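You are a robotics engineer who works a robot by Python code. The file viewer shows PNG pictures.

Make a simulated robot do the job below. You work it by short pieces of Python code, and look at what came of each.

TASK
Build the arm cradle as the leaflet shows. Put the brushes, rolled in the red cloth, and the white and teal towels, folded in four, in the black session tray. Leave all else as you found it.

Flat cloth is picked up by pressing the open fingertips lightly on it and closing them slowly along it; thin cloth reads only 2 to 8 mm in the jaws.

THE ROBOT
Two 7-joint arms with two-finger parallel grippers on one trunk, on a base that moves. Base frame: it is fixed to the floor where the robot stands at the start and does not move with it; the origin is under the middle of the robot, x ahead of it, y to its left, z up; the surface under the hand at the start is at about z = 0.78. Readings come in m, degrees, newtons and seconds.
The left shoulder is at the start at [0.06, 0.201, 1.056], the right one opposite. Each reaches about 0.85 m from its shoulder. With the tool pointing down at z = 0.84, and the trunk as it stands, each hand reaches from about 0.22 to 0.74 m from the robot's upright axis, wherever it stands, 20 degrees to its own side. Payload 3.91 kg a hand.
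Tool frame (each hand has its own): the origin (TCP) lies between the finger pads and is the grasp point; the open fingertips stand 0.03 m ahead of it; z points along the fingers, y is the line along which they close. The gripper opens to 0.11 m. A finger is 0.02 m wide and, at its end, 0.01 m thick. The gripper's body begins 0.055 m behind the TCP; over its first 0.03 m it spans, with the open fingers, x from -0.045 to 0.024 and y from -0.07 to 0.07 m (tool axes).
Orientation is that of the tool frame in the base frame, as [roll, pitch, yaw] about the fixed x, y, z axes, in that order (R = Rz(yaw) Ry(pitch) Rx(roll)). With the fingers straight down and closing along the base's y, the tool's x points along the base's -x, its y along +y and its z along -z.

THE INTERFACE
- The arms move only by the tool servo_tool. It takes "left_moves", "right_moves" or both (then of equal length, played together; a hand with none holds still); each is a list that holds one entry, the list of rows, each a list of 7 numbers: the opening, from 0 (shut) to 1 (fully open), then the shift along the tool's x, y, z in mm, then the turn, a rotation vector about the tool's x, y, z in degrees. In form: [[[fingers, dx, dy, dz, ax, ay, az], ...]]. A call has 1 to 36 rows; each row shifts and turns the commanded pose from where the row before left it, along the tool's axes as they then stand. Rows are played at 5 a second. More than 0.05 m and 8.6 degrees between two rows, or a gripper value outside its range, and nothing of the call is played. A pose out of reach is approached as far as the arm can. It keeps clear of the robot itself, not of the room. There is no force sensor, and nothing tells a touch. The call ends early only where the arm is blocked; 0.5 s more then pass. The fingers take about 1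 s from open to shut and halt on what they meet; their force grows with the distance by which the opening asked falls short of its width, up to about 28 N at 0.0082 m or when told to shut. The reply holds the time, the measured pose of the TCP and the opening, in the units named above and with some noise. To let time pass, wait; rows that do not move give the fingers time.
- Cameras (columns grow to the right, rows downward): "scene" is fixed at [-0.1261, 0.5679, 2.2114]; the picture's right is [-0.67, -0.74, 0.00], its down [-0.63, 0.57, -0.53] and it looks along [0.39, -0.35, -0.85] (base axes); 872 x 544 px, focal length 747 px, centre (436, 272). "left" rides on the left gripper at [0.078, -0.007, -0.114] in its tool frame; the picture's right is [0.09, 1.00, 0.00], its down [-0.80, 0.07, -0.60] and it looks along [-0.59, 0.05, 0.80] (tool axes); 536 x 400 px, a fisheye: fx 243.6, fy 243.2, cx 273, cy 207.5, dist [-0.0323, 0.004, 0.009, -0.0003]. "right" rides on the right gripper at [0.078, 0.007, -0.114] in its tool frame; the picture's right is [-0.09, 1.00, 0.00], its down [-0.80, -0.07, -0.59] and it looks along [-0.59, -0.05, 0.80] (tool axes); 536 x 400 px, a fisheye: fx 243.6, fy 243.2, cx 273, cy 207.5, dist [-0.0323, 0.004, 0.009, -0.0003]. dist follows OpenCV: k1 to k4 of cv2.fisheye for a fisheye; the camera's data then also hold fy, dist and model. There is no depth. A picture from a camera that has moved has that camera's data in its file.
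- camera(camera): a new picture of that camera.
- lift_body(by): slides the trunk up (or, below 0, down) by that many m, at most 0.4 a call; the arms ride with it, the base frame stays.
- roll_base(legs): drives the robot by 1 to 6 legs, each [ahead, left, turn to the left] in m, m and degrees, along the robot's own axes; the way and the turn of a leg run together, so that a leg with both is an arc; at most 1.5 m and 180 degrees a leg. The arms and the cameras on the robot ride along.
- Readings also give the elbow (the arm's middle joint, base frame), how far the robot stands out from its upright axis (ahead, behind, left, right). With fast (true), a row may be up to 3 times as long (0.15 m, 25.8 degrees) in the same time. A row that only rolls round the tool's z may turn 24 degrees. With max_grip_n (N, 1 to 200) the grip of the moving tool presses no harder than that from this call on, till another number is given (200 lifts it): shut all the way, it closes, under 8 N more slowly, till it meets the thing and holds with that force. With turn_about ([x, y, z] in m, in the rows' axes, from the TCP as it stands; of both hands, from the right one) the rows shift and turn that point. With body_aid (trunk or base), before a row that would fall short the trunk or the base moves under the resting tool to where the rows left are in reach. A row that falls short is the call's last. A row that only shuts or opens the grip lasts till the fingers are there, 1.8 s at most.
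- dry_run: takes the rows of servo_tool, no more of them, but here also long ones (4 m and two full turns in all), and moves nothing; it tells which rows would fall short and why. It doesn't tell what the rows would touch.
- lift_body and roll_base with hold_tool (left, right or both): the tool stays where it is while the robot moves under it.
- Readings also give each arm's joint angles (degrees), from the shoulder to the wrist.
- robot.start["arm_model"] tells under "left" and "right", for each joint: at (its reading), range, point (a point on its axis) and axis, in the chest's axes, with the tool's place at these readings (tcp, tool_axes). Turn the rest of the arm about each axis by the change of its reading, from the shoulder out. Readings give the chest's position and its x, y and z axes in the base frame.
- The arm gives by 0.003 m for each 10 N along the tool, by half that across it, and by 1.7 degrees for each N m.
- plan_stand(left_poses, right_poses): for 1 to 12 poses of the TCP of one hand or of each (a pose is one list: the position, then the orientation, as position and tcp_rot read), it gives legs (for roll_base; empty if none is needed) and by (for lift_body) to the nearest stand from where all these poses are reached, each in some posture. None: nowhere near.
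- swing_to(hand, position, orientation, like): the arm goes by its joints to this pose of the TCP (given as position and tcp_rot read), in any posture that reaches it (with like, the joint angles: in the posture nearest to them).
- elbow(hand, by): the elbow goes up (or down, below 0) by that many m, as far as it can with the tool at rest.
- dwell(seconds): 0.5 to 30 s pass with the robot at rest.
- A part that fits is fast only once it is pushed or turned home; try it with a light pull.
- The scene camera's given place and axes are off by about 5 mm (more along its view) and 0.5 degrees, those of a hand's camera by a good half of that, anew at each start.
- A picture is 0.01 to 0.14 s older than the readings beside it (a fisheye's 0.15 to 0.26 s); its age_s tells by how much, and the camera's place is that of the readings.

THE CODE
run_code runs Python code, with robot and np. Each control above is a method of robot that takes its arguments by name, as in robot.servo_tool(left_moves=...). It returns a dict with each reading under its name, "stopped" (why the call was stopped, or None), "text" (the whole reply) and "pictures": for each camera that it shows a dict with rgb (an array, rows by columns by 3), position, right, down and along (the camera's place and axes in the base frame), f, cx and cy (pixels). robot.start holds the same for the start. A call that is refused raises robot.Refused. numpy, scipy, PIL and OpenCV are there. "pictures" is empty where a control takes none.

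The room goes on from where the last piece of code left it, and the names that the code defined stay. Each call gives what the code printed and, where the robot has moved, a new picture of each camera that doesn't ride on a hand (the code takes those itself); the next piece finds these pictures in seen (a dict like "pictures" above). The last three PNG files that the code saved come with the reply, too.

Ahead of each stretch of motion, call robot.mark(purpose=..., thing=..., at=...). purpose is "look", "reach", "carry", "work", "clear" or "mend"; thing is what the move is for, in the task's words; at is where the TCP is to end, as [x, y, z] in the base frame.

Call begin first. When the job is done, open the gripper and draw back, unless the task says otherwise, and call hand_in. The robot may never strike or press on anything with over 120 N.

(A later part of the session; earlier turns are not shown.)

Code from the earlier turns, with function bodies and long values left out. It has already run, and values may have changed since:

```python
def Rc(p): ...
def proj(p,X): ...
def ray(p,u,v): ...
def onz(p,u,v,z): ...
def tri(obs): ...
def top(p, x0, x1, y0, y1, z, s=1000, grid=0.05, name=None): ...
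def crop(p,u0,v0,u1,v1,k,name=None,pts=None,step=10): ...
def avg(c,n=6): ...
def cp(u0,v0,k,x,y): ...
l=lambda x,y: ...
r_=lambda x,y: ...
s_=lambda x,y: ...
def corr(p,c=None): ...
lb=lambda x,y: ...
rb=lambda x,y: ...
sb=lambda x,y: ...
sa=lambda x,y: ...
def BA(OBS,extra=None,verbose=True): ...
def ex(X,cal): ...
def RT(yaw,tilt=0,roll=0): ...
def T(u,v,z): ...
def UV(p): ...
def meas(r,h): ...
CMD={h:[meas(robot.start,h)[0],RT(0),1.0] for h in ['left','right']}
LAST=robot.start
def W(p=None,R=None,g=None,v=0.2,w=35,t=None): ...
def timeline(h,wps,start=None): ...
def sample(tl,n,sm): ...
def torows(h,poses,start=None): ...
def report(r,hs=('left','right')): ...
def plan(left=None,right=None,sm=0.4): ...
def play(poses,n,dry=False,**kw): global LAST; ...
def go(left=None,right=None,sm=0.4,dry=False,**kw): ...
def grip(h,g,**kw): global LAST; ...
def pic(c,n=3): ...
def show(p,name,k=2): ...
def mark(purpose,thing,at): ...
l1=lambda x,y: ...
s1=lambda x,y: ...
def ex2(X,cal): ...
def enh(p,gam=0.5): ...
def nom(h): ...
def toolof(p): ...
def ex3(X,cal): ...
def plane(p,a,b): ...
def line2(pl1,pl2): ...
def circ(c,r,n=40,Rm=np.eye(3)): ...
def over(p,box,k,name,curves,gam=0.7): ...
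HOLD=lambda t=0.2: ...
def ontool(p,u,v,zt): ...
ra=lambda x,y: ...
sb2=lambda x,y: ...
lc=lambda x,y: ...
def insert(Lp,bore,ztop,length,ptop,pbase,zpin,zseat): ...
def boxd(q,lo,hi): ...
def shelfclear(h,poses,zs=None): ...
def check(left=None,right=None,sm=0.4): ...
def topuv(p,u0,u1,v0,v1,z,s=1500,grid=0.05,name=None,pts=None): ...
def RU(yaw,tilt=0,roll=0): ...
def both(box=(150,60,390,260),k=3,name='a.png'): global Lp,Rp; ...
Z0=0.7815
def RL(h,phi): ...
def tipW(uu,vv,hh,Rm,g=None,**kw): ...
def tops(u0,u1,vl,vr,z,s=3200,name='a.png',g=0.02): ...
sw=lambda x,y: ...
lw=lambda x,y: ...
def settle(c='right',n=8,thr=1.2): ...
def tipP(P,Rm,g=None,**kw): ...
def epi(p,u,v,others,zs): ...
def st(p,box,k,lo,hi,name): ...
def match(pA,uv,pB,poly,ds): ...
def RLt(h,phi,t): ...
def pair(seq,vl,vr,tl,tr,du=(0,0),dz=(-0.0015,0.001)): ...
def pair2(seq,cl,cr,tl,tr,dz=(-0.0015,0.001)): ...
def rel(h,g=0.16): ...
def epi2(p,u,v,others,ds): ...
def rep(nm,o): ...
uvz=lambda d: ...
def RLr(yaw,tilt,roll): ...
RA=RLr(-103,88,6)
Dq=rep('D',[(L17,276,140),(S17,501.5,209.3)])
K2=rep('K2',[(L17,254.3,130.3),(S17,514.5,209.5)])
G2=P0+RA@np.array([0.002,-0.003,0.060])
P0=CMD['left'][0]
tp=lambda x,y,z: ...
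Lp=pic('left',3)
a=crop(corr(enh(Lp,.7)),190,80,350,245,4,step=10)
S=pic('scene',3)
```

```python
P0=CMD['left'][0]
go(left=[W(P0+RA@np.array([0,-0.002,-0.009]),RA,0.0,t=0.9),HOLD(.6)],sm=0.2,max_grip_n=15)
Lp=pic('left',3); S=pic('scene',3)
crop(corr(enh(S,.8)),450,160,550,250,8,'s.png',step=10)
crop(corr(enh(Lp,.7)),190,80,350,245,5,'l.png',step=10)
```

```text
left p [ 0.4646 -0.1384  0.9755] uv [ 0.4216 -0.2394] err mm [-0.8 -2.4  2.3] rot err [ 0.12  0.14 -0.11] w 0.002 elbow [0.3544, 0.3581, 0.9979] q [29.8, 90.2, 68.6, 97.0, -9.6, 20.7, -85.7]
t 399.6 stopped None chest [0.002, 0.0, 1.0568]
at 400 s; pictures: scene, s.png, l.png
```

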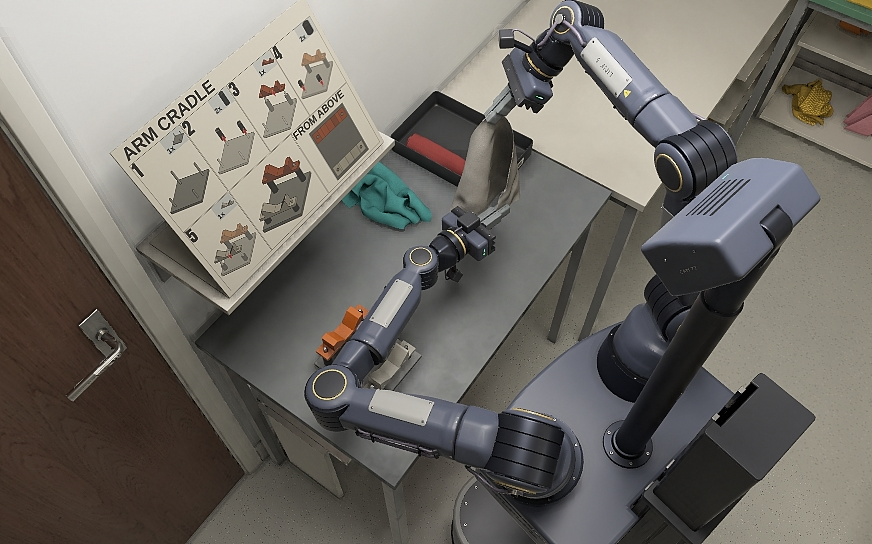

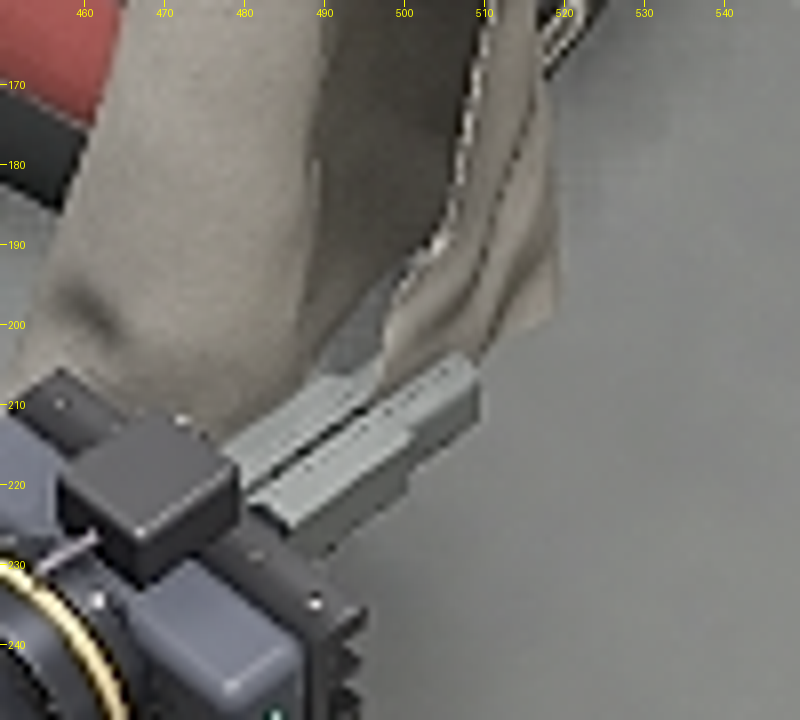

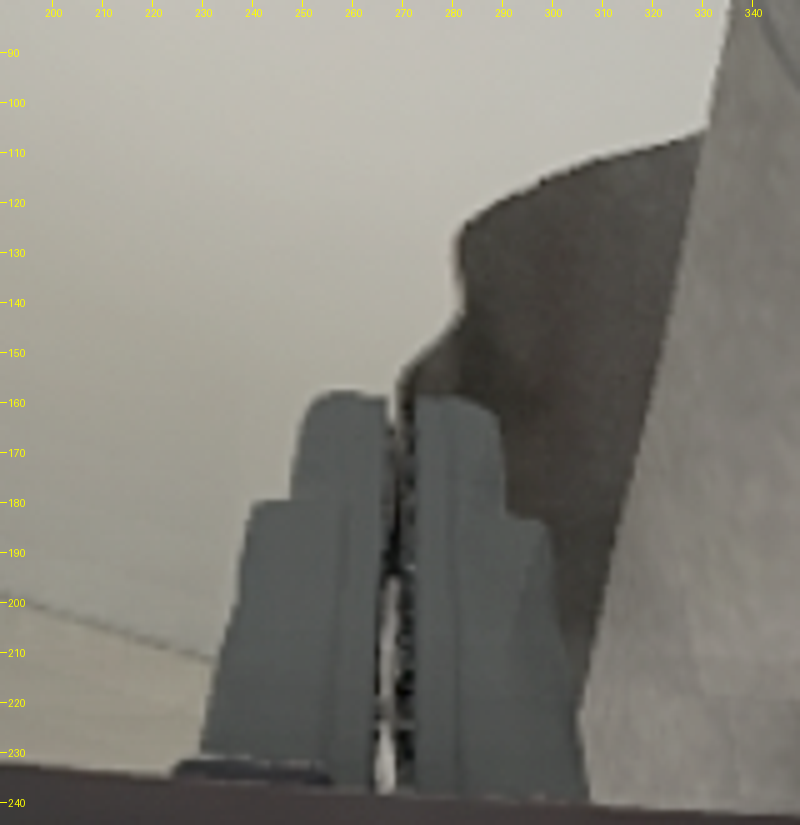

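```python
wl=[W(T(0.40,-0.155,1.03),RU(-97,52),t=1.7),W(T(0.33,-0.085,1.105),RU(-90,14),t=1.6)]
wr=[W(T(0.42,-0.30,1.195),RU(165,-20),t=1.7),W(T(0.33,-0.32,1.125),RU(100,-2),t=1.6)]
a,b=pair([(0.255,0.305,12,None,0.9)],-0.076,-0.324,8,2)
wl+=a+[HOLD(.3)];wr+=b+[HOLD(.3)]
check(left=wl,right=wr)
mark('mend','white towel',T(0.255,-0.2,1.09))
go(left=wl,right=wr)
settle()
S=pic('scene',3); crop(enh(S,.9),460,130,660,370,4,'s.png',step=20)
Lp=pic('left',2); Rp=pic('right',2)
both((170,50,370,250),4,'b.png')
```

```text
left shelf clearance min 0.117 at row 4; wrist reach max 0.430
right shelf clearance min 0.174 at row 0; wrist reach max 0.518
every row is in reach
left p [ 0.2675 -0.0171  1.0918] uv [ 0.2568 -0.0768] err mm [ 1.1 -1.3  2. ] rot err [-0.15  0.25  0.29] w 0.002 elbow [0.1588, 0.2871, 1.3696] q [-14.9, 17.5, 37.4, 108.4, -8.8, 71.3, -18.2]
right p [ 0.3218 -0.258   1.0907] uv [ 0.2555 -0.3238] err mm [-0.6  0.3 -1.7] rot err [-0.08  0.08  0.12] w 0.0018 elbow [0.1849, 0.0001, 1.298] q [-65.5, 62.3, -118.3, 107.0, -148.2, -95.3, 21.7]
t 405.1 stopped None chest [0.0016, -0.0003, 1.0574]
settle 1 0
at 406 s; pictures: scene, s.png, b.png
```

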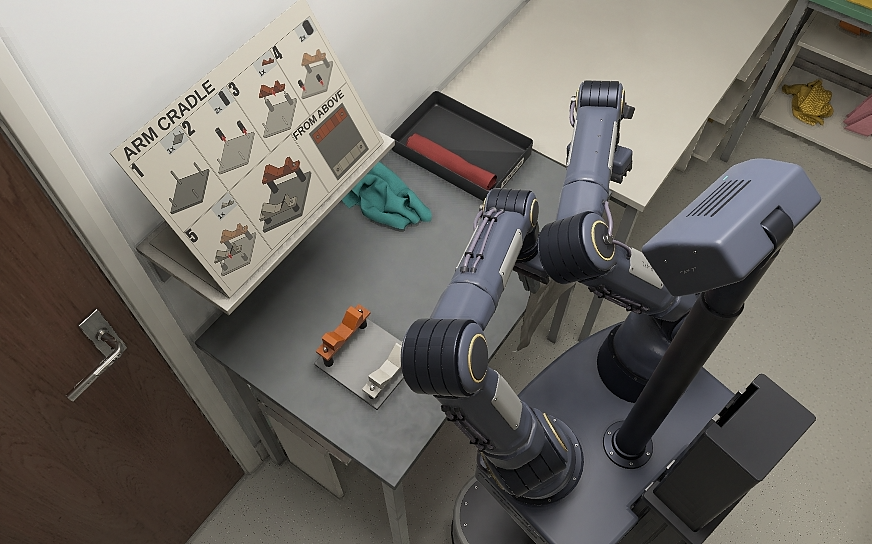

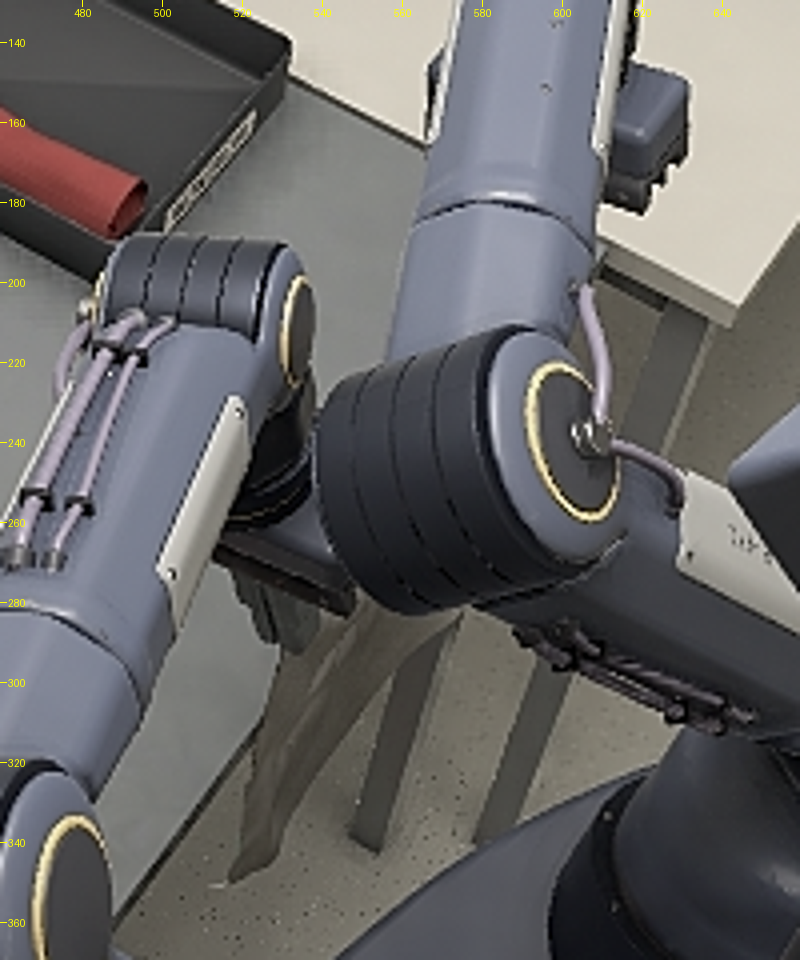

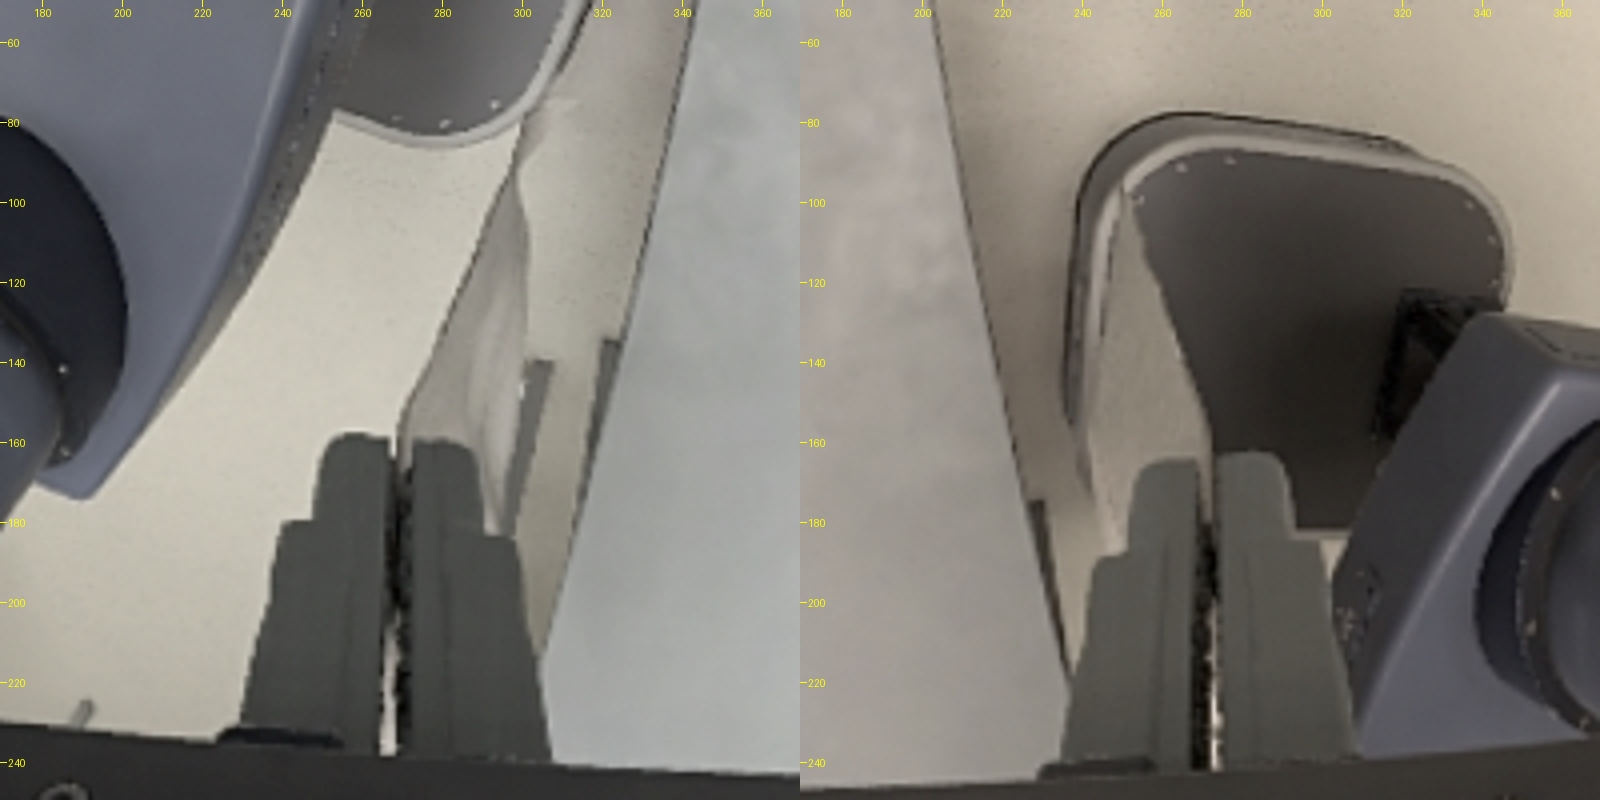

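```python
r2=[(0.252,0.212,12,None,0.9),(0.33,0.208,8,None,0.8),(0.49,0.205,-2,None,1.5),(0.525,0.165,-6,None,0.5),(0.532,0.128,-10,None,0.5)]
wl,wr=pair(r2,-0.073,-0.326,8,2); check(left=wl,right=wr)
mark('work','white towel',T(0.53,-0.2,0.91))
go(left=wl+[HOLD(.3)],right=wr+[HOLD(.3)])
Lp=pic('left',2); Rp=pic('right',2)
tops(0.30,0.60,(-0.30,0.0),(-0.40,-0.10),Z0+0.002,s=2400,name='a.png')
```

```text
left shelf clearance min 0.048 at row 18; wrist reach max 0.466
right shelf clearance min 0.123 at row 18; wrist reach max 0.512
every row is in reach
left p [0.533  0.0469 0.9141] uv [ 0.5299 -0.0742] err mm [-0.8 -2.1  1.2] rot err [-0.2   0.36  0.04] w 0.002 elbow [0.303, 0.2517, 1.283] q [-7.0, 46.6, 17.3, 91.3, -43.4, 45.6, -29.6]
right p [ 0.5881 -0.2001  0.9126] uv [ 0.528  -0.3273] err mm [-2.8 -1.8 -2.8] rot err [-0.21  0.16 -0.14] w 0.0018 elbow [0.314, -0.0292, 1.1937] q [-39.5, 77.3, -85.3, 80.3, -109.8, -70.3, 36.4]
t 411.2 stopped None chest [0.0031, 0.0006, 1.0555]
at 411 s; pictures: scene, a.png
```

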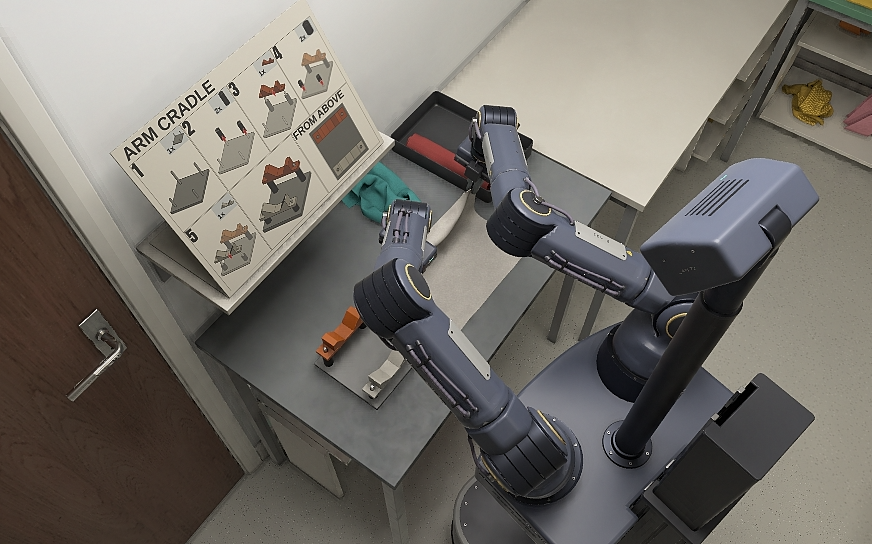

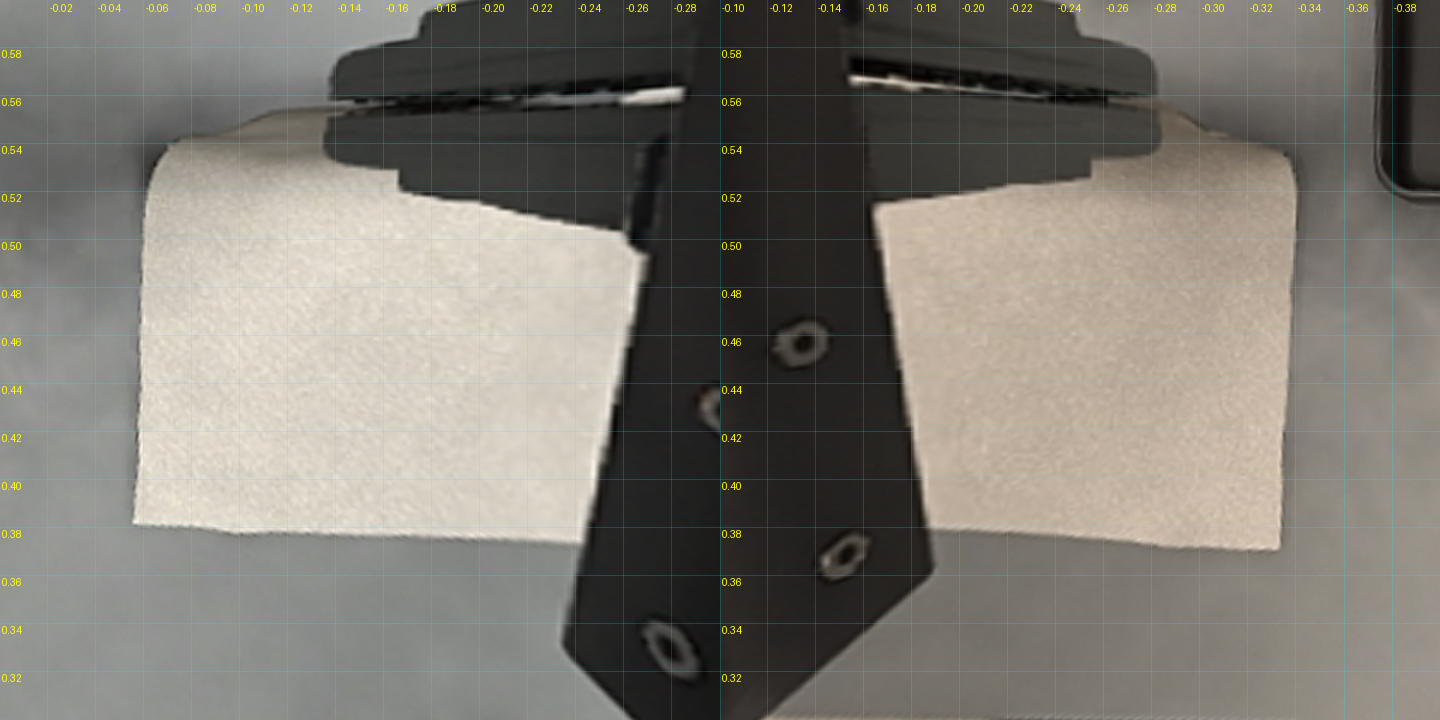

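```python
back=[(0.105,0.130,-16,None,0.6),(0.056,0.100,-26,None,0.6),(0.025,0.058,-33,None,0.6),(0.013,0.028,-36,None,0.6)]
cl=(0.382,-0.0655);cr=(0.372,-0.323)
wl,wr=pair2(back,cl,cr,6,2)
check(left=wl,right=wr)
mark('work','white towel first fold',T(0.39,-0.19,0.81))
go(left=wl+[HOLD(.3)],right=wr+[HOLD(.3)])
S=pic('scene',3); topuv(S,0.30,0.60,-0.40,0.0,Z0+0.002,2400,0.02,'s.png')
both((170,90,370,250),4,'b.png')
```

```text
left shelf clearance min 0.081 at row 0; wrist reach max 0.451
right shelf clearance min 0.141 at row 0; wrist reach max 0.495
every row is in reach
left p [0.396  0.023  0.8143] uv [ 0.391  -0.0667] err mm [-0.6 -1.9  2.3] rot err [-0.25  0.01 -0.07] w 0.002 elbow [0.2907, 0.0981, 1.281] q [-37.1, 58.7, -2.5, 127.0, -124.2, 42.8, 76.6]
right p [ 0.4428 -0.2288  0.8125] uv [ 0.38   -0.3225] err mm [-2.2  0.1 -2. ] rot err [-0.12  0.4  -0.26] w 0.0018 elbow [0.3172, -0.0344, 1.193] q [-38.1, 77.9, -70.4, 128.5, -49.0, -63.6, -35.0]
t 414.5 stopped None chest [0.0022, -0.0006, 1.0559]
at 415 s; pictures: scene, s.png, b.png
```

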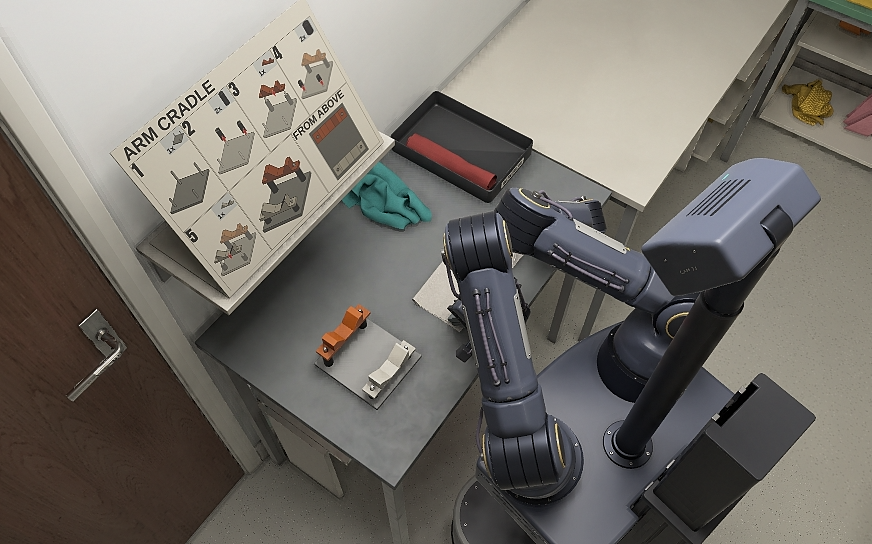

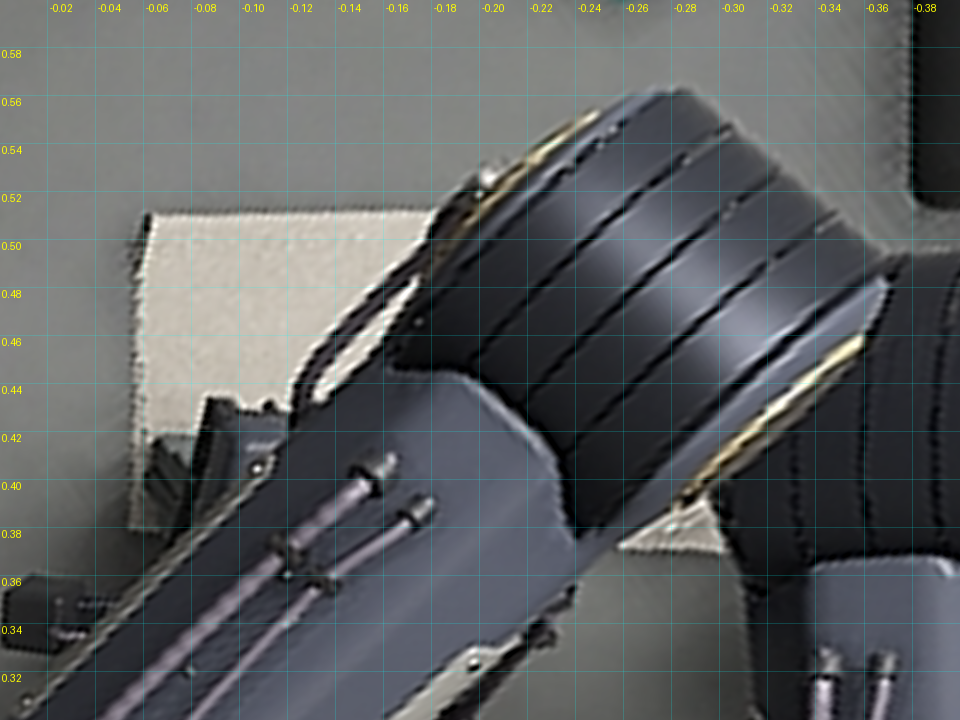

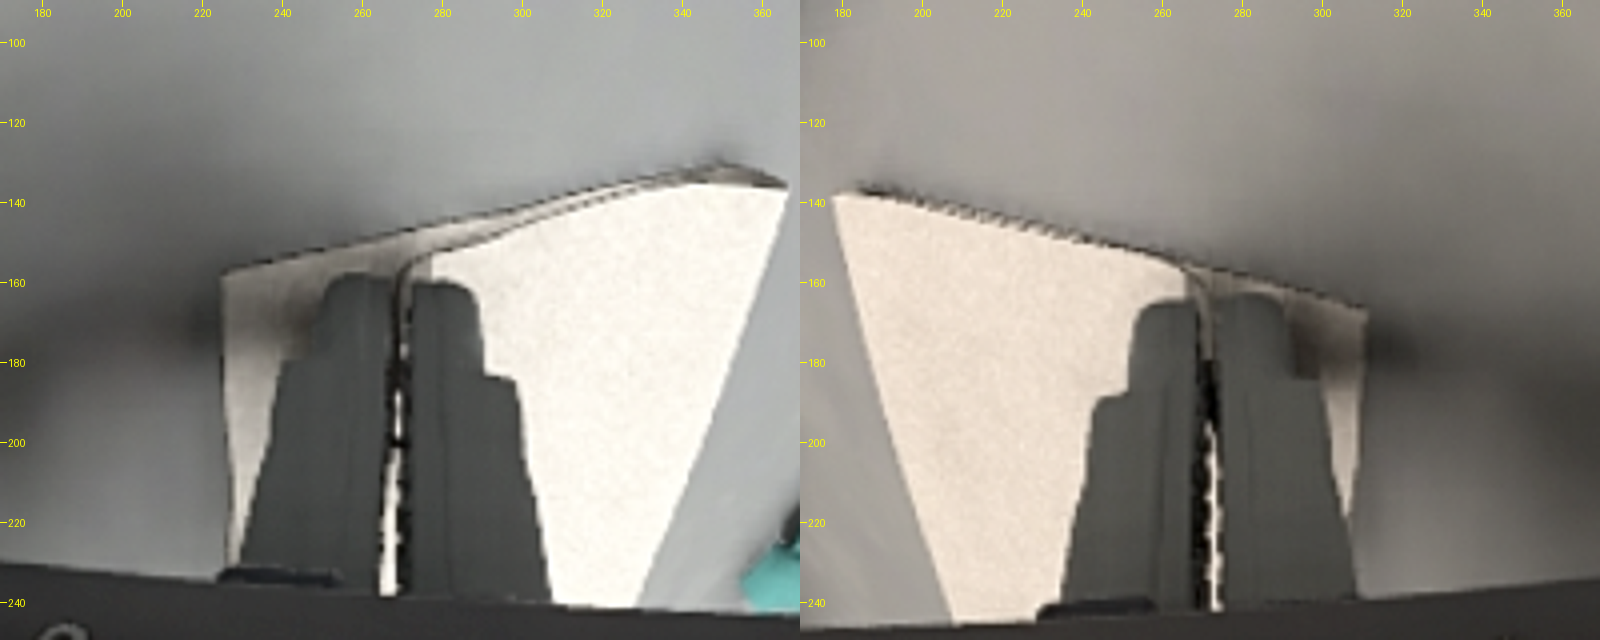

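```python
RP=RU(-1)
PM=T(0.446,-0.207,0.8112)
wl=rel('left')+[W(T(0.40,-0.02,0.93),RU(-80,15),0.3,t=1.2),W(T(0.44,0.03,0.99),RU(-60,25),0.4,t=1.2),HOLD(.8)]
wr=rel('right')+[W(T(0.40,-0.29,0.90),RU(55,0),0.3,t=1.4),W(PM+[0,0,0.075],RP,0.42,t=1.5),HOLD(.3)]
check(left=wl,right=wr)
mark('reach','white towel middle for the second fold',PM)
go(left=wl,right=wr)
Lp=pic('left',2); Rp=pic('right',3)
tops(0.33,0.60,(-0.37,-0.02),(-0.37,-0.02),Z0+0.004,s=2200,name='a.png')
```

```text
left shelf clearance min 0.112 at row 21; wrist reach max 0.329
right shelf clearance min 0.138 at row 24; wrist reach max 0.434
every row is in reach
left p [0.4206 0.1282 0.9923] uv [0.4387 0.0303] err mm [-1.4 -0.   2.3] rot err [0.07 0.07 0.1 ] w 0.0431 elbow [0.1453, 0.3274, 1.3544] q [10.8, 15.0, 23.8, 120.3, -20.8, 31.2, -22.0]
right p [ 0.4791 -0.101   0.8843] uv [ 0.4441 -0.2062] err mm [-2.   0.4 -1.9] rot err [-0.33  0.13 -0.1 ] w 0.0456 elbow [0.227, 0.0668, 1.1734] q [-60.1, 87.3, -86.9, 97.0, -109.0, -74.9, 134.0]
t 420.6 stopped None chest [0.002, 0.0005, 1.0556]
at 421 s; pictures: scene, a.png
```

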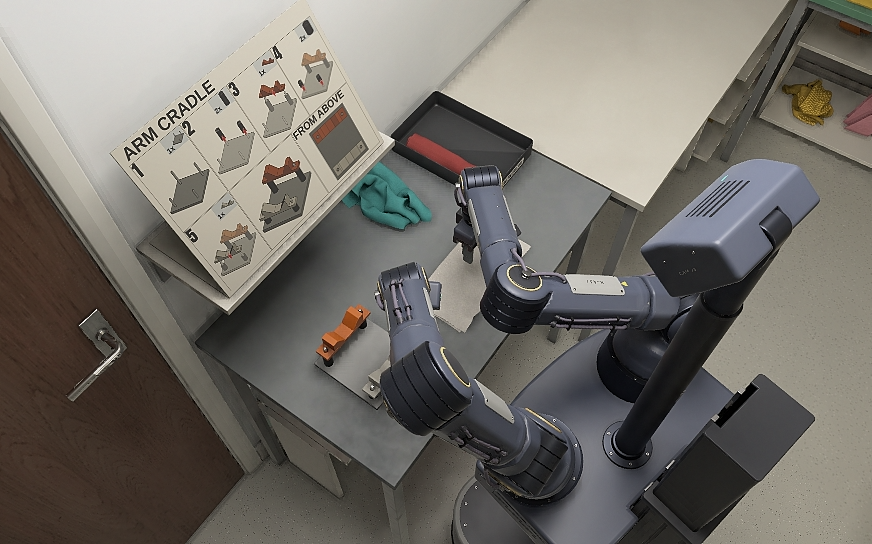

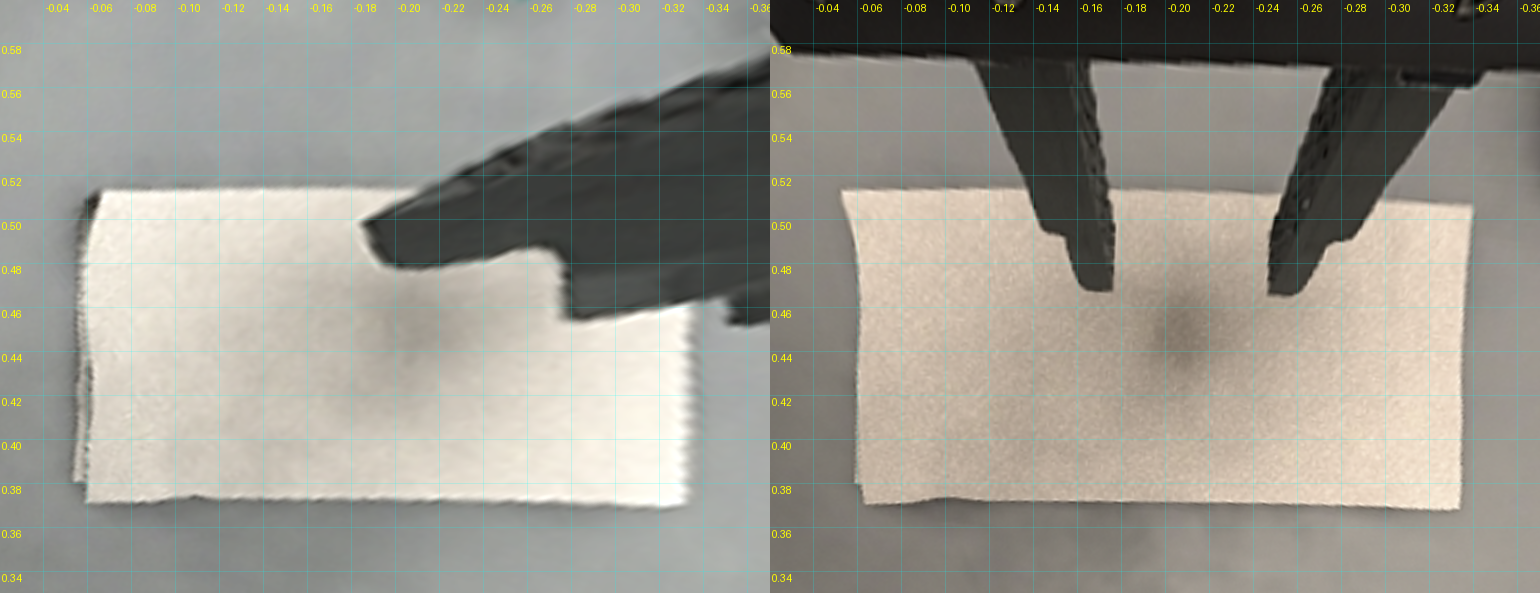

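```python
RP=RU(-0.8)
PM=T(0.439,-0.2098,0.8112)
wr=[W(PM+[0,0,0.012],RP,0.42,v=0.12),W(PM,RP,v=0.03),HOLD(.2),W(PM,RP,0.0,t=1.7),HOLD(.5)]
go(right=wr,sm=0.2,max_grip_n=20)
Lp=pic('left',3); Rp=pic('right',3)
crop(enh(Lp,.9),110,50,300,240,5,'l.png',step=20); crop(enh(Rp,.9),180,50,370,245,5,'r.png',step=20)
```

```text
right p [ 0.4744 -0.1059  0.8118] uv [ 0.4384 -0.2099] err mm [-0.5 -0.2  0.6] rot err [-0.37 -0.18 -0.3 ] w 0.0025 elbow [0.2448, 0.0717, 1.1347] q [-57.1, 93.3, -80.2, 98.5, -101.3, -67.5, 130.5]
t 425.3 stopped None chest [0.0016, 0.0004, 1.0561]
at 425 s; pictures: scene, l.png, r.png
```

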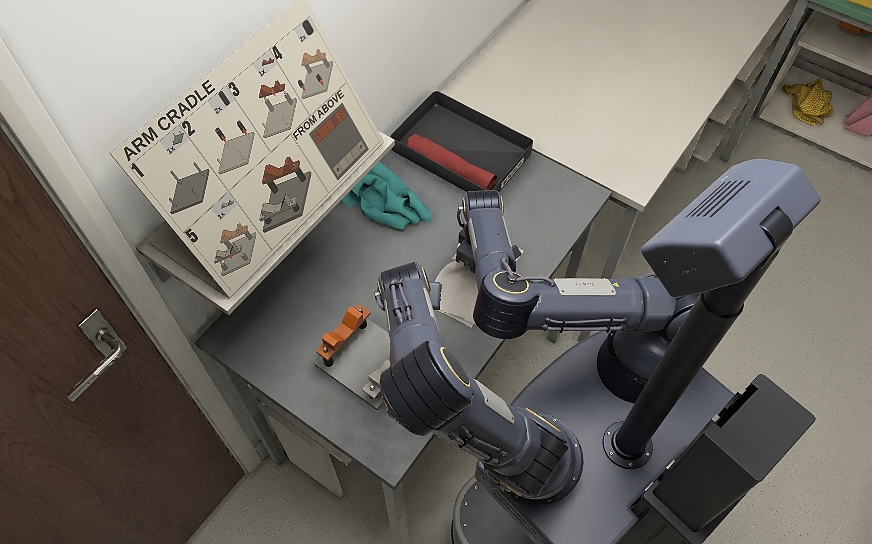

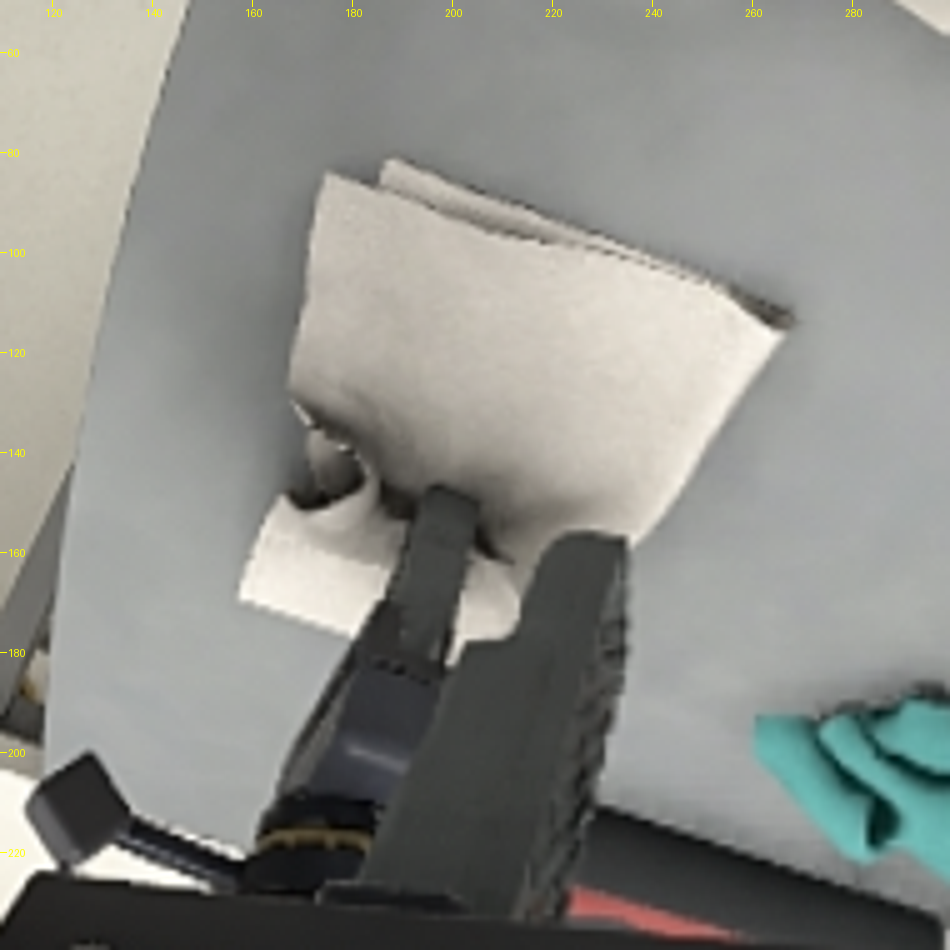

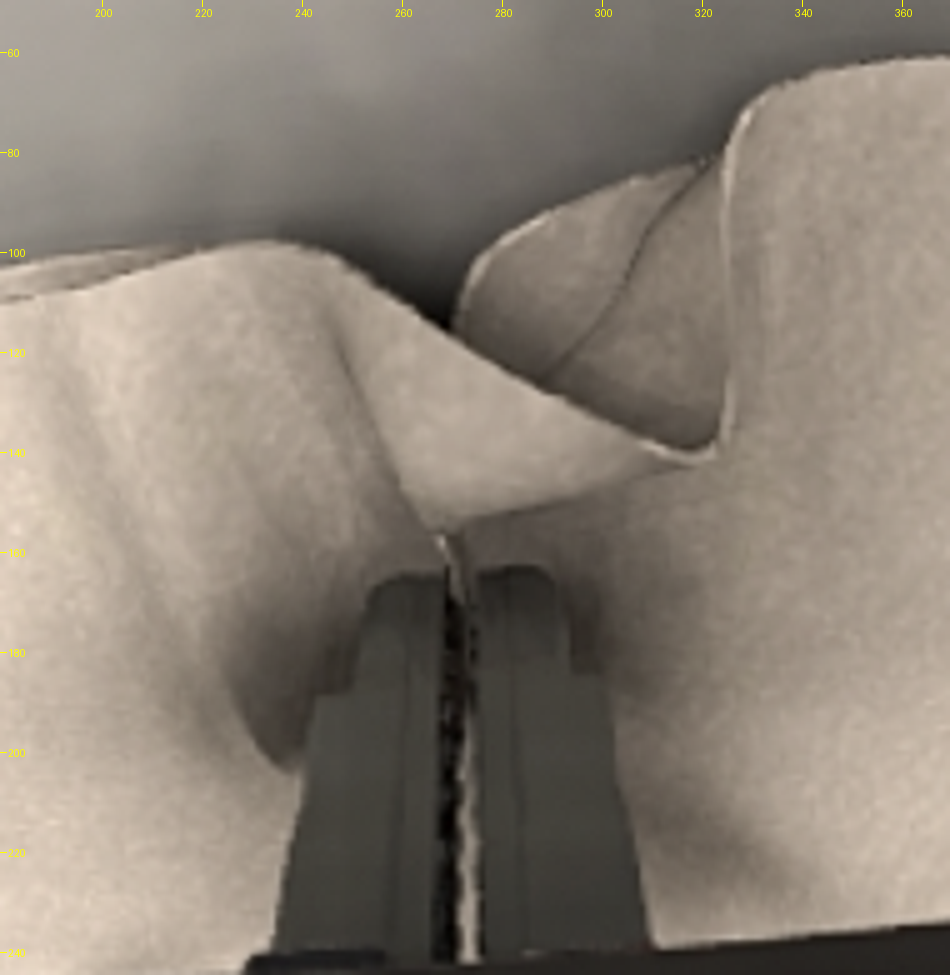

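```python
mark('carry','white towel, second fold',PM+[0,0,0.16])
go(right=[W(PM+[0,0,0.042],RP,v=0.04),HOLD(.3)],sm=0.3)
Lp=pic('left',3); Rp=pic('right',3)
crop(enh(Lp,.9),110,50,300,240,5,'l.png',step=20); show(Rp,'r.png')
```

```text
right p [ 0.4739 -0.1055  0.8518] uv [ 0.438  -0.2094] err mm [-1.   0.2 -1.4] rot err [-0.22  0.06 -0.3 ] w 0.0024 elbow [0.2333, 0.0719, 1.1578] q [-59.0, 89.3, -83.5, 99.0, -105.8, -70.8, 131.7]
t 427.2 stopped None chest [0.002, 0.0004, 1.0561]
at 427 s; pictures: scene, l.png, r.png
```

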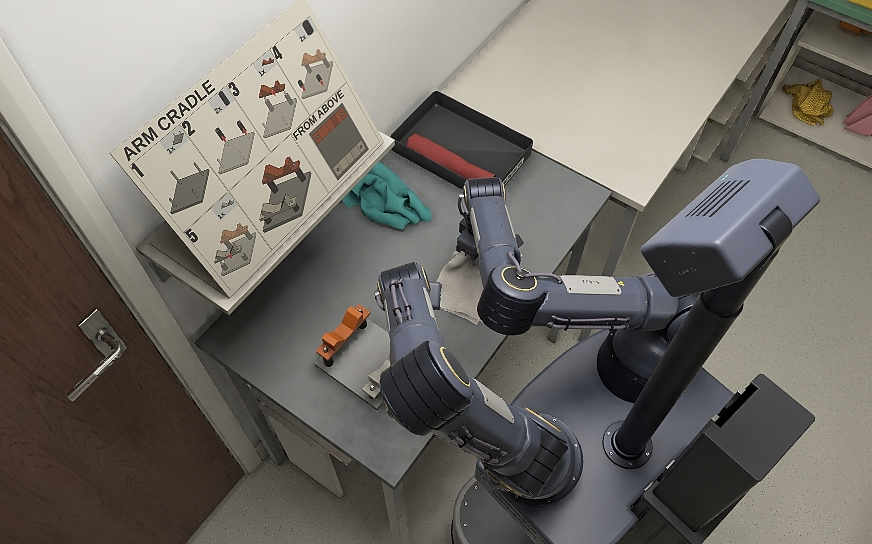

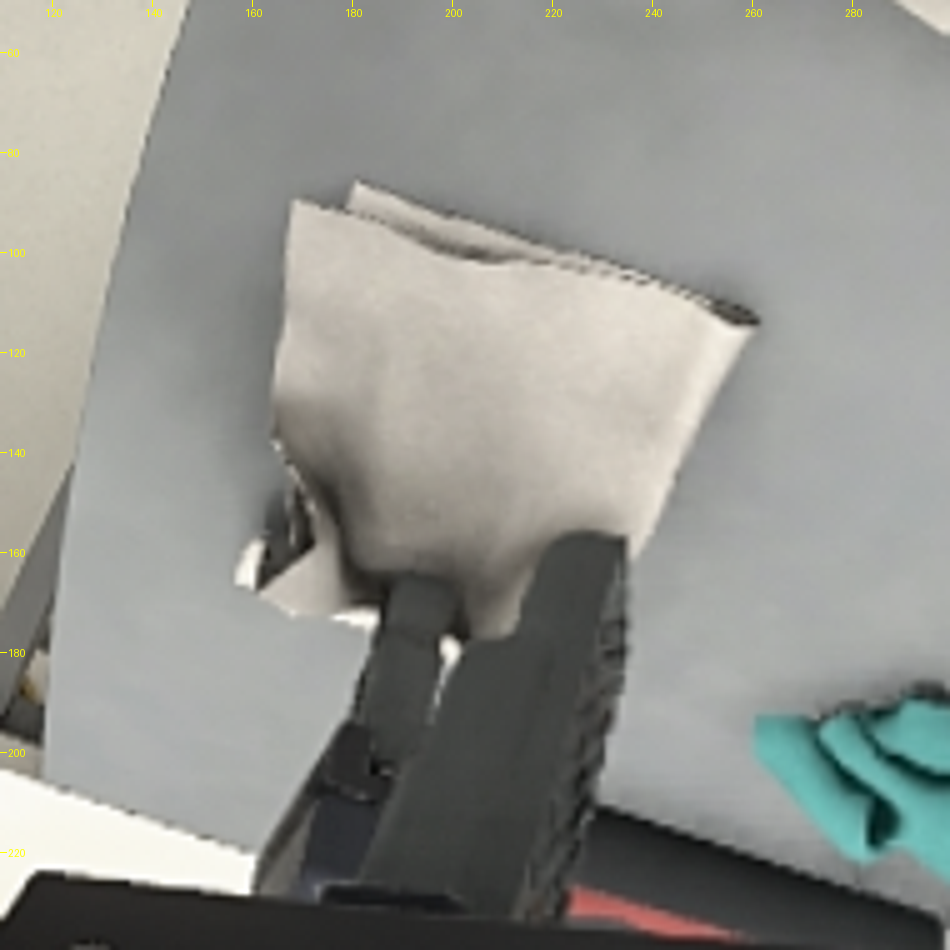

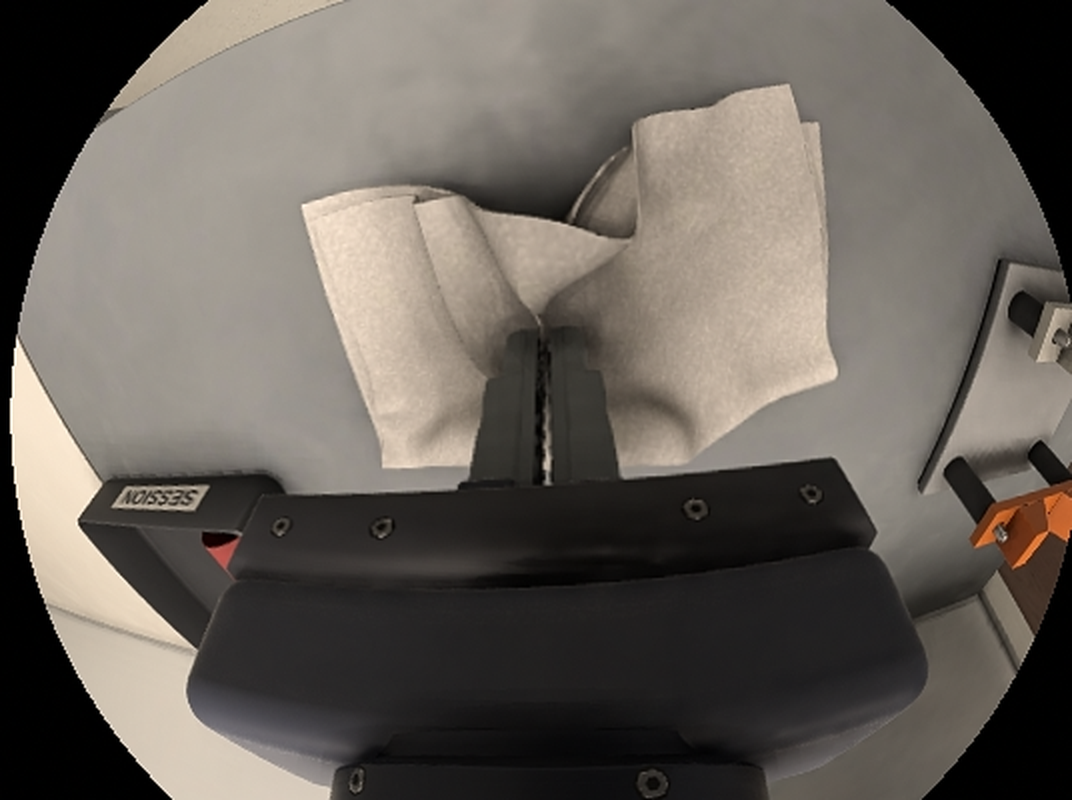

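```python
go(right=[W(PM+[0,0,0.115],RP,v=0.07),HOLD(.3)],sm=0.3)
Lp=pic('left',3); Rp=pic('right',3);S=pic('scene',3)
crop(enh(Lp,.8),110,60,300,240,5,'l.png',step=20); show(Rp,'r.png'); crop(enh(S,.8),420,210,530,330,7,'s.png')
```

```text
right p [ 0.4728 -0.1054  0.9243] uv [ 0.437  -0.2091] err mm [-2.1  0.3 -1.9] rot err [-0.22  0.06 -0.3 ] w 0.0024 elbow [0.2196, 0.0648, 1.1939] q [-61.9, 83.4, -90.6, 97.4, -113.2, -78.2, 134.3]
t 429.9 stopped None chest [0.0019, 0.0004, 1.0554]
at 430 s; pictures: scene, l.png, r.png, s.png
```

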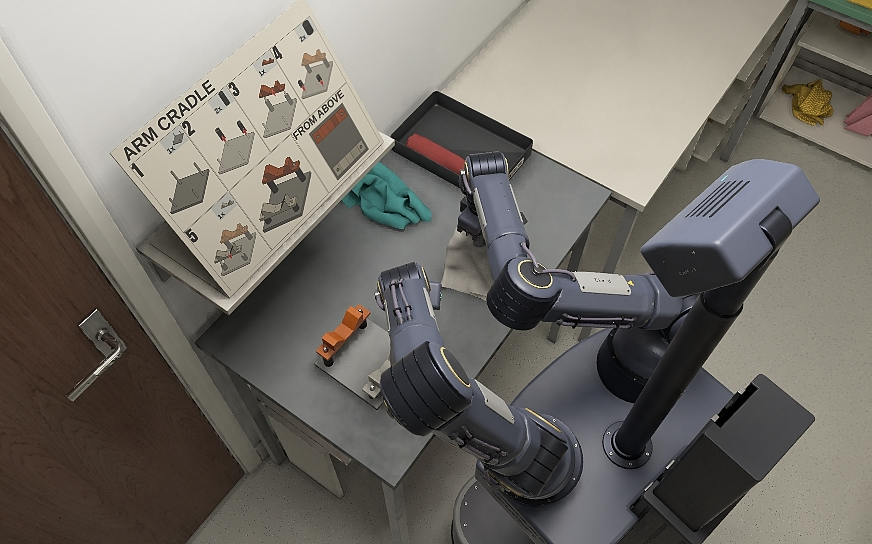

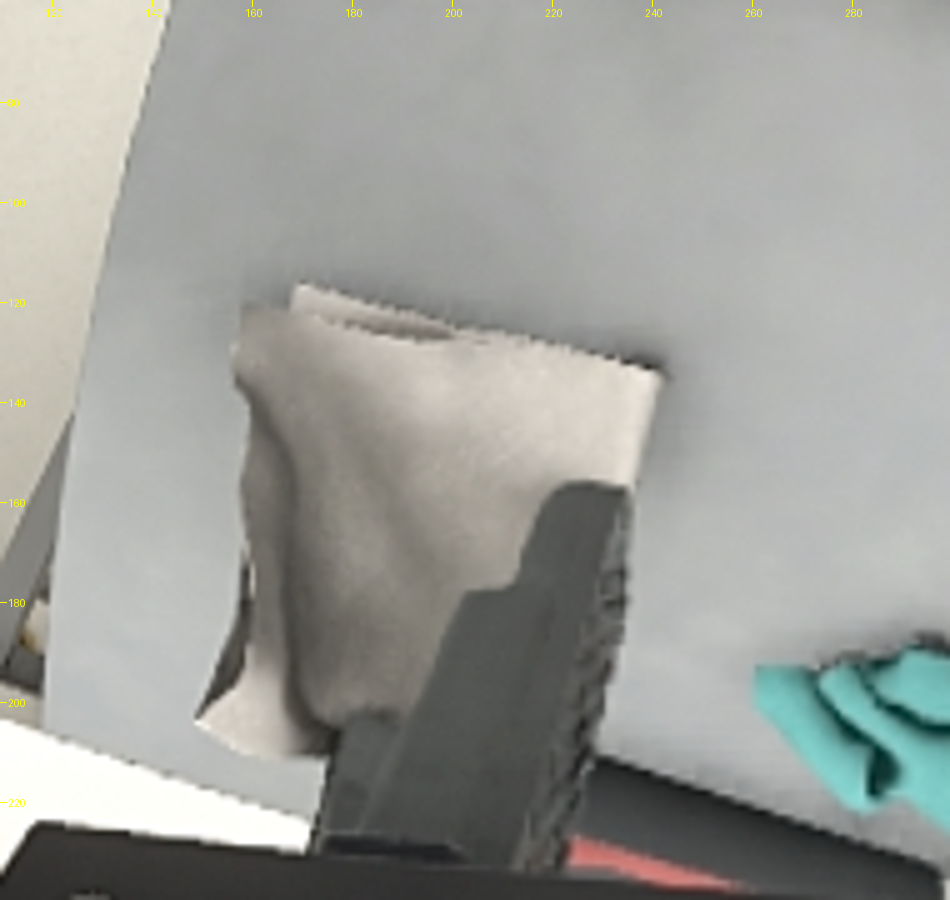

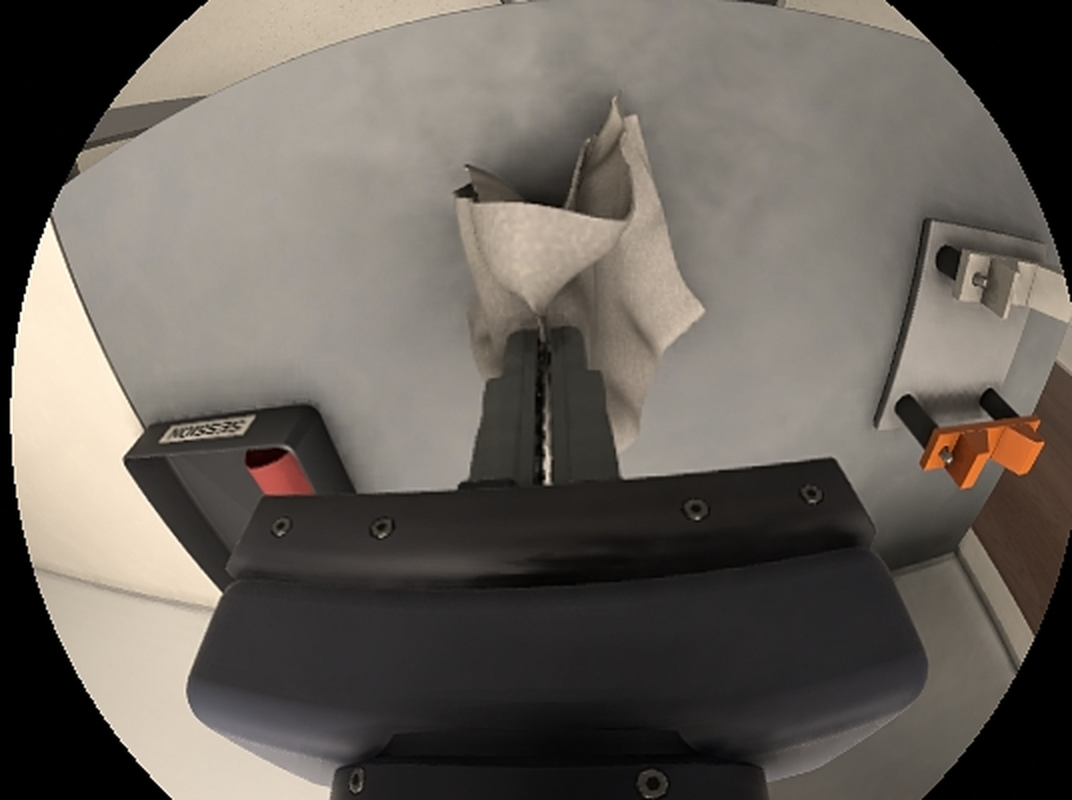

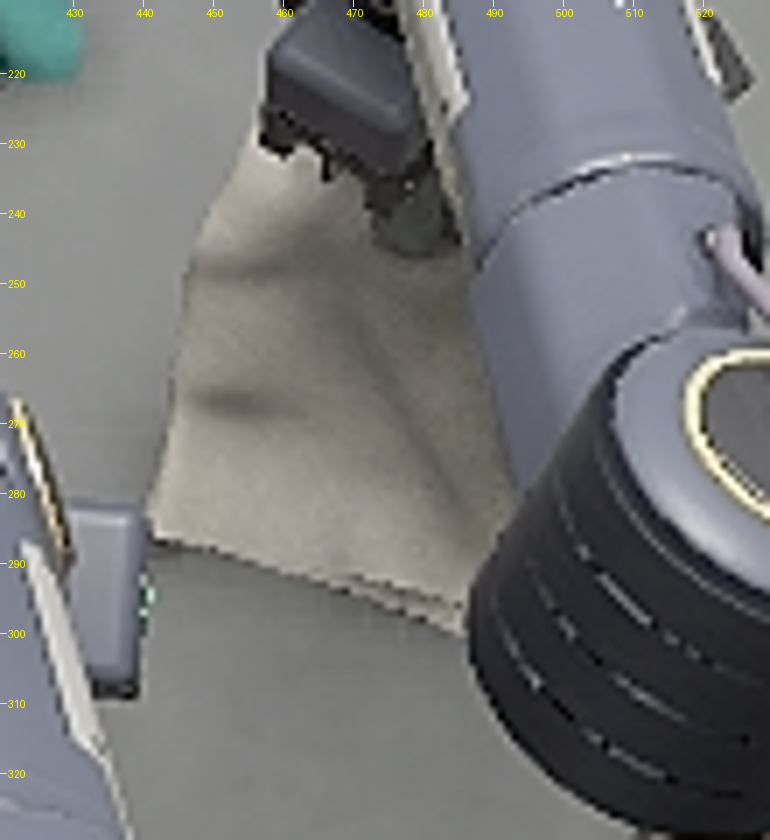

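```python
mark('carry','white towel, folded in four',T(0.78,-0.505,0.83))
go(right=[W(PM+[0,0,0.185],RP,v=0.1)],sm=0.3)
before={k:LAST[k] for k in LAST if k not in('text','pictures')}
print(before)
```

```text
right p [ 0.4741 -0.1045  0.9954] uv [ 0.4384 -0.2085] err mm [-0.8  1.2 -0.8] rot err [-0.12  0.08 -0.3 ] w 0.0024 elbow [0.202, 0.056, 1.2219] q [-63.9, 78.4, -97.3, 93.2, -119.3, -86.0, 137.0]
t 431.3 stopped None chest [0.0019, 0.0004, 1.0558]
{'stopped': None, 'time_s': 431.3, 'left_position': [0.4207, 0.1281, 0.9923], 'left_tcp_rot': [-180.0, 24.9, 133.1], 'left_gripper_width': 0.0431, 'left_joint angles': [10.8, 15.0, 23.8, 120.3, -20.8, 31.2, -21.9], 'left_elbow': [0.1448, 0.3315, 1.3573], 'right_position': [0.4741, -0.1045, 0.9954], 'right_tcp_rot': [-179.9, -0.1, -168.1], 'right_gripper_width': 0.0024, 'right_joint angles': [-63.9, 78.4, -97.3, 93.2, -119.3, -86.0, 137.0], 'right_elbow': [0.202, 0.056, 1.2219], "right joints allow a turn about the tool's z of": [40.0, -340.0], 'trunk travel left (down, up)': [-0.5, 0.09], 'robot x, y, heading': [0.003, -0.0021, -0.3], 'stands out': [0.525, 0.287, 0.4, 0.295], 'chest position': [0.0019, 0.0004, 1.0558], 'chest axes': [[1.0, 0.0, -0.0017], [0.0, 1.0, -0.0008], [0.0017, 0.0008, 1.0]]}
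at 431 s; pictures: scene
```

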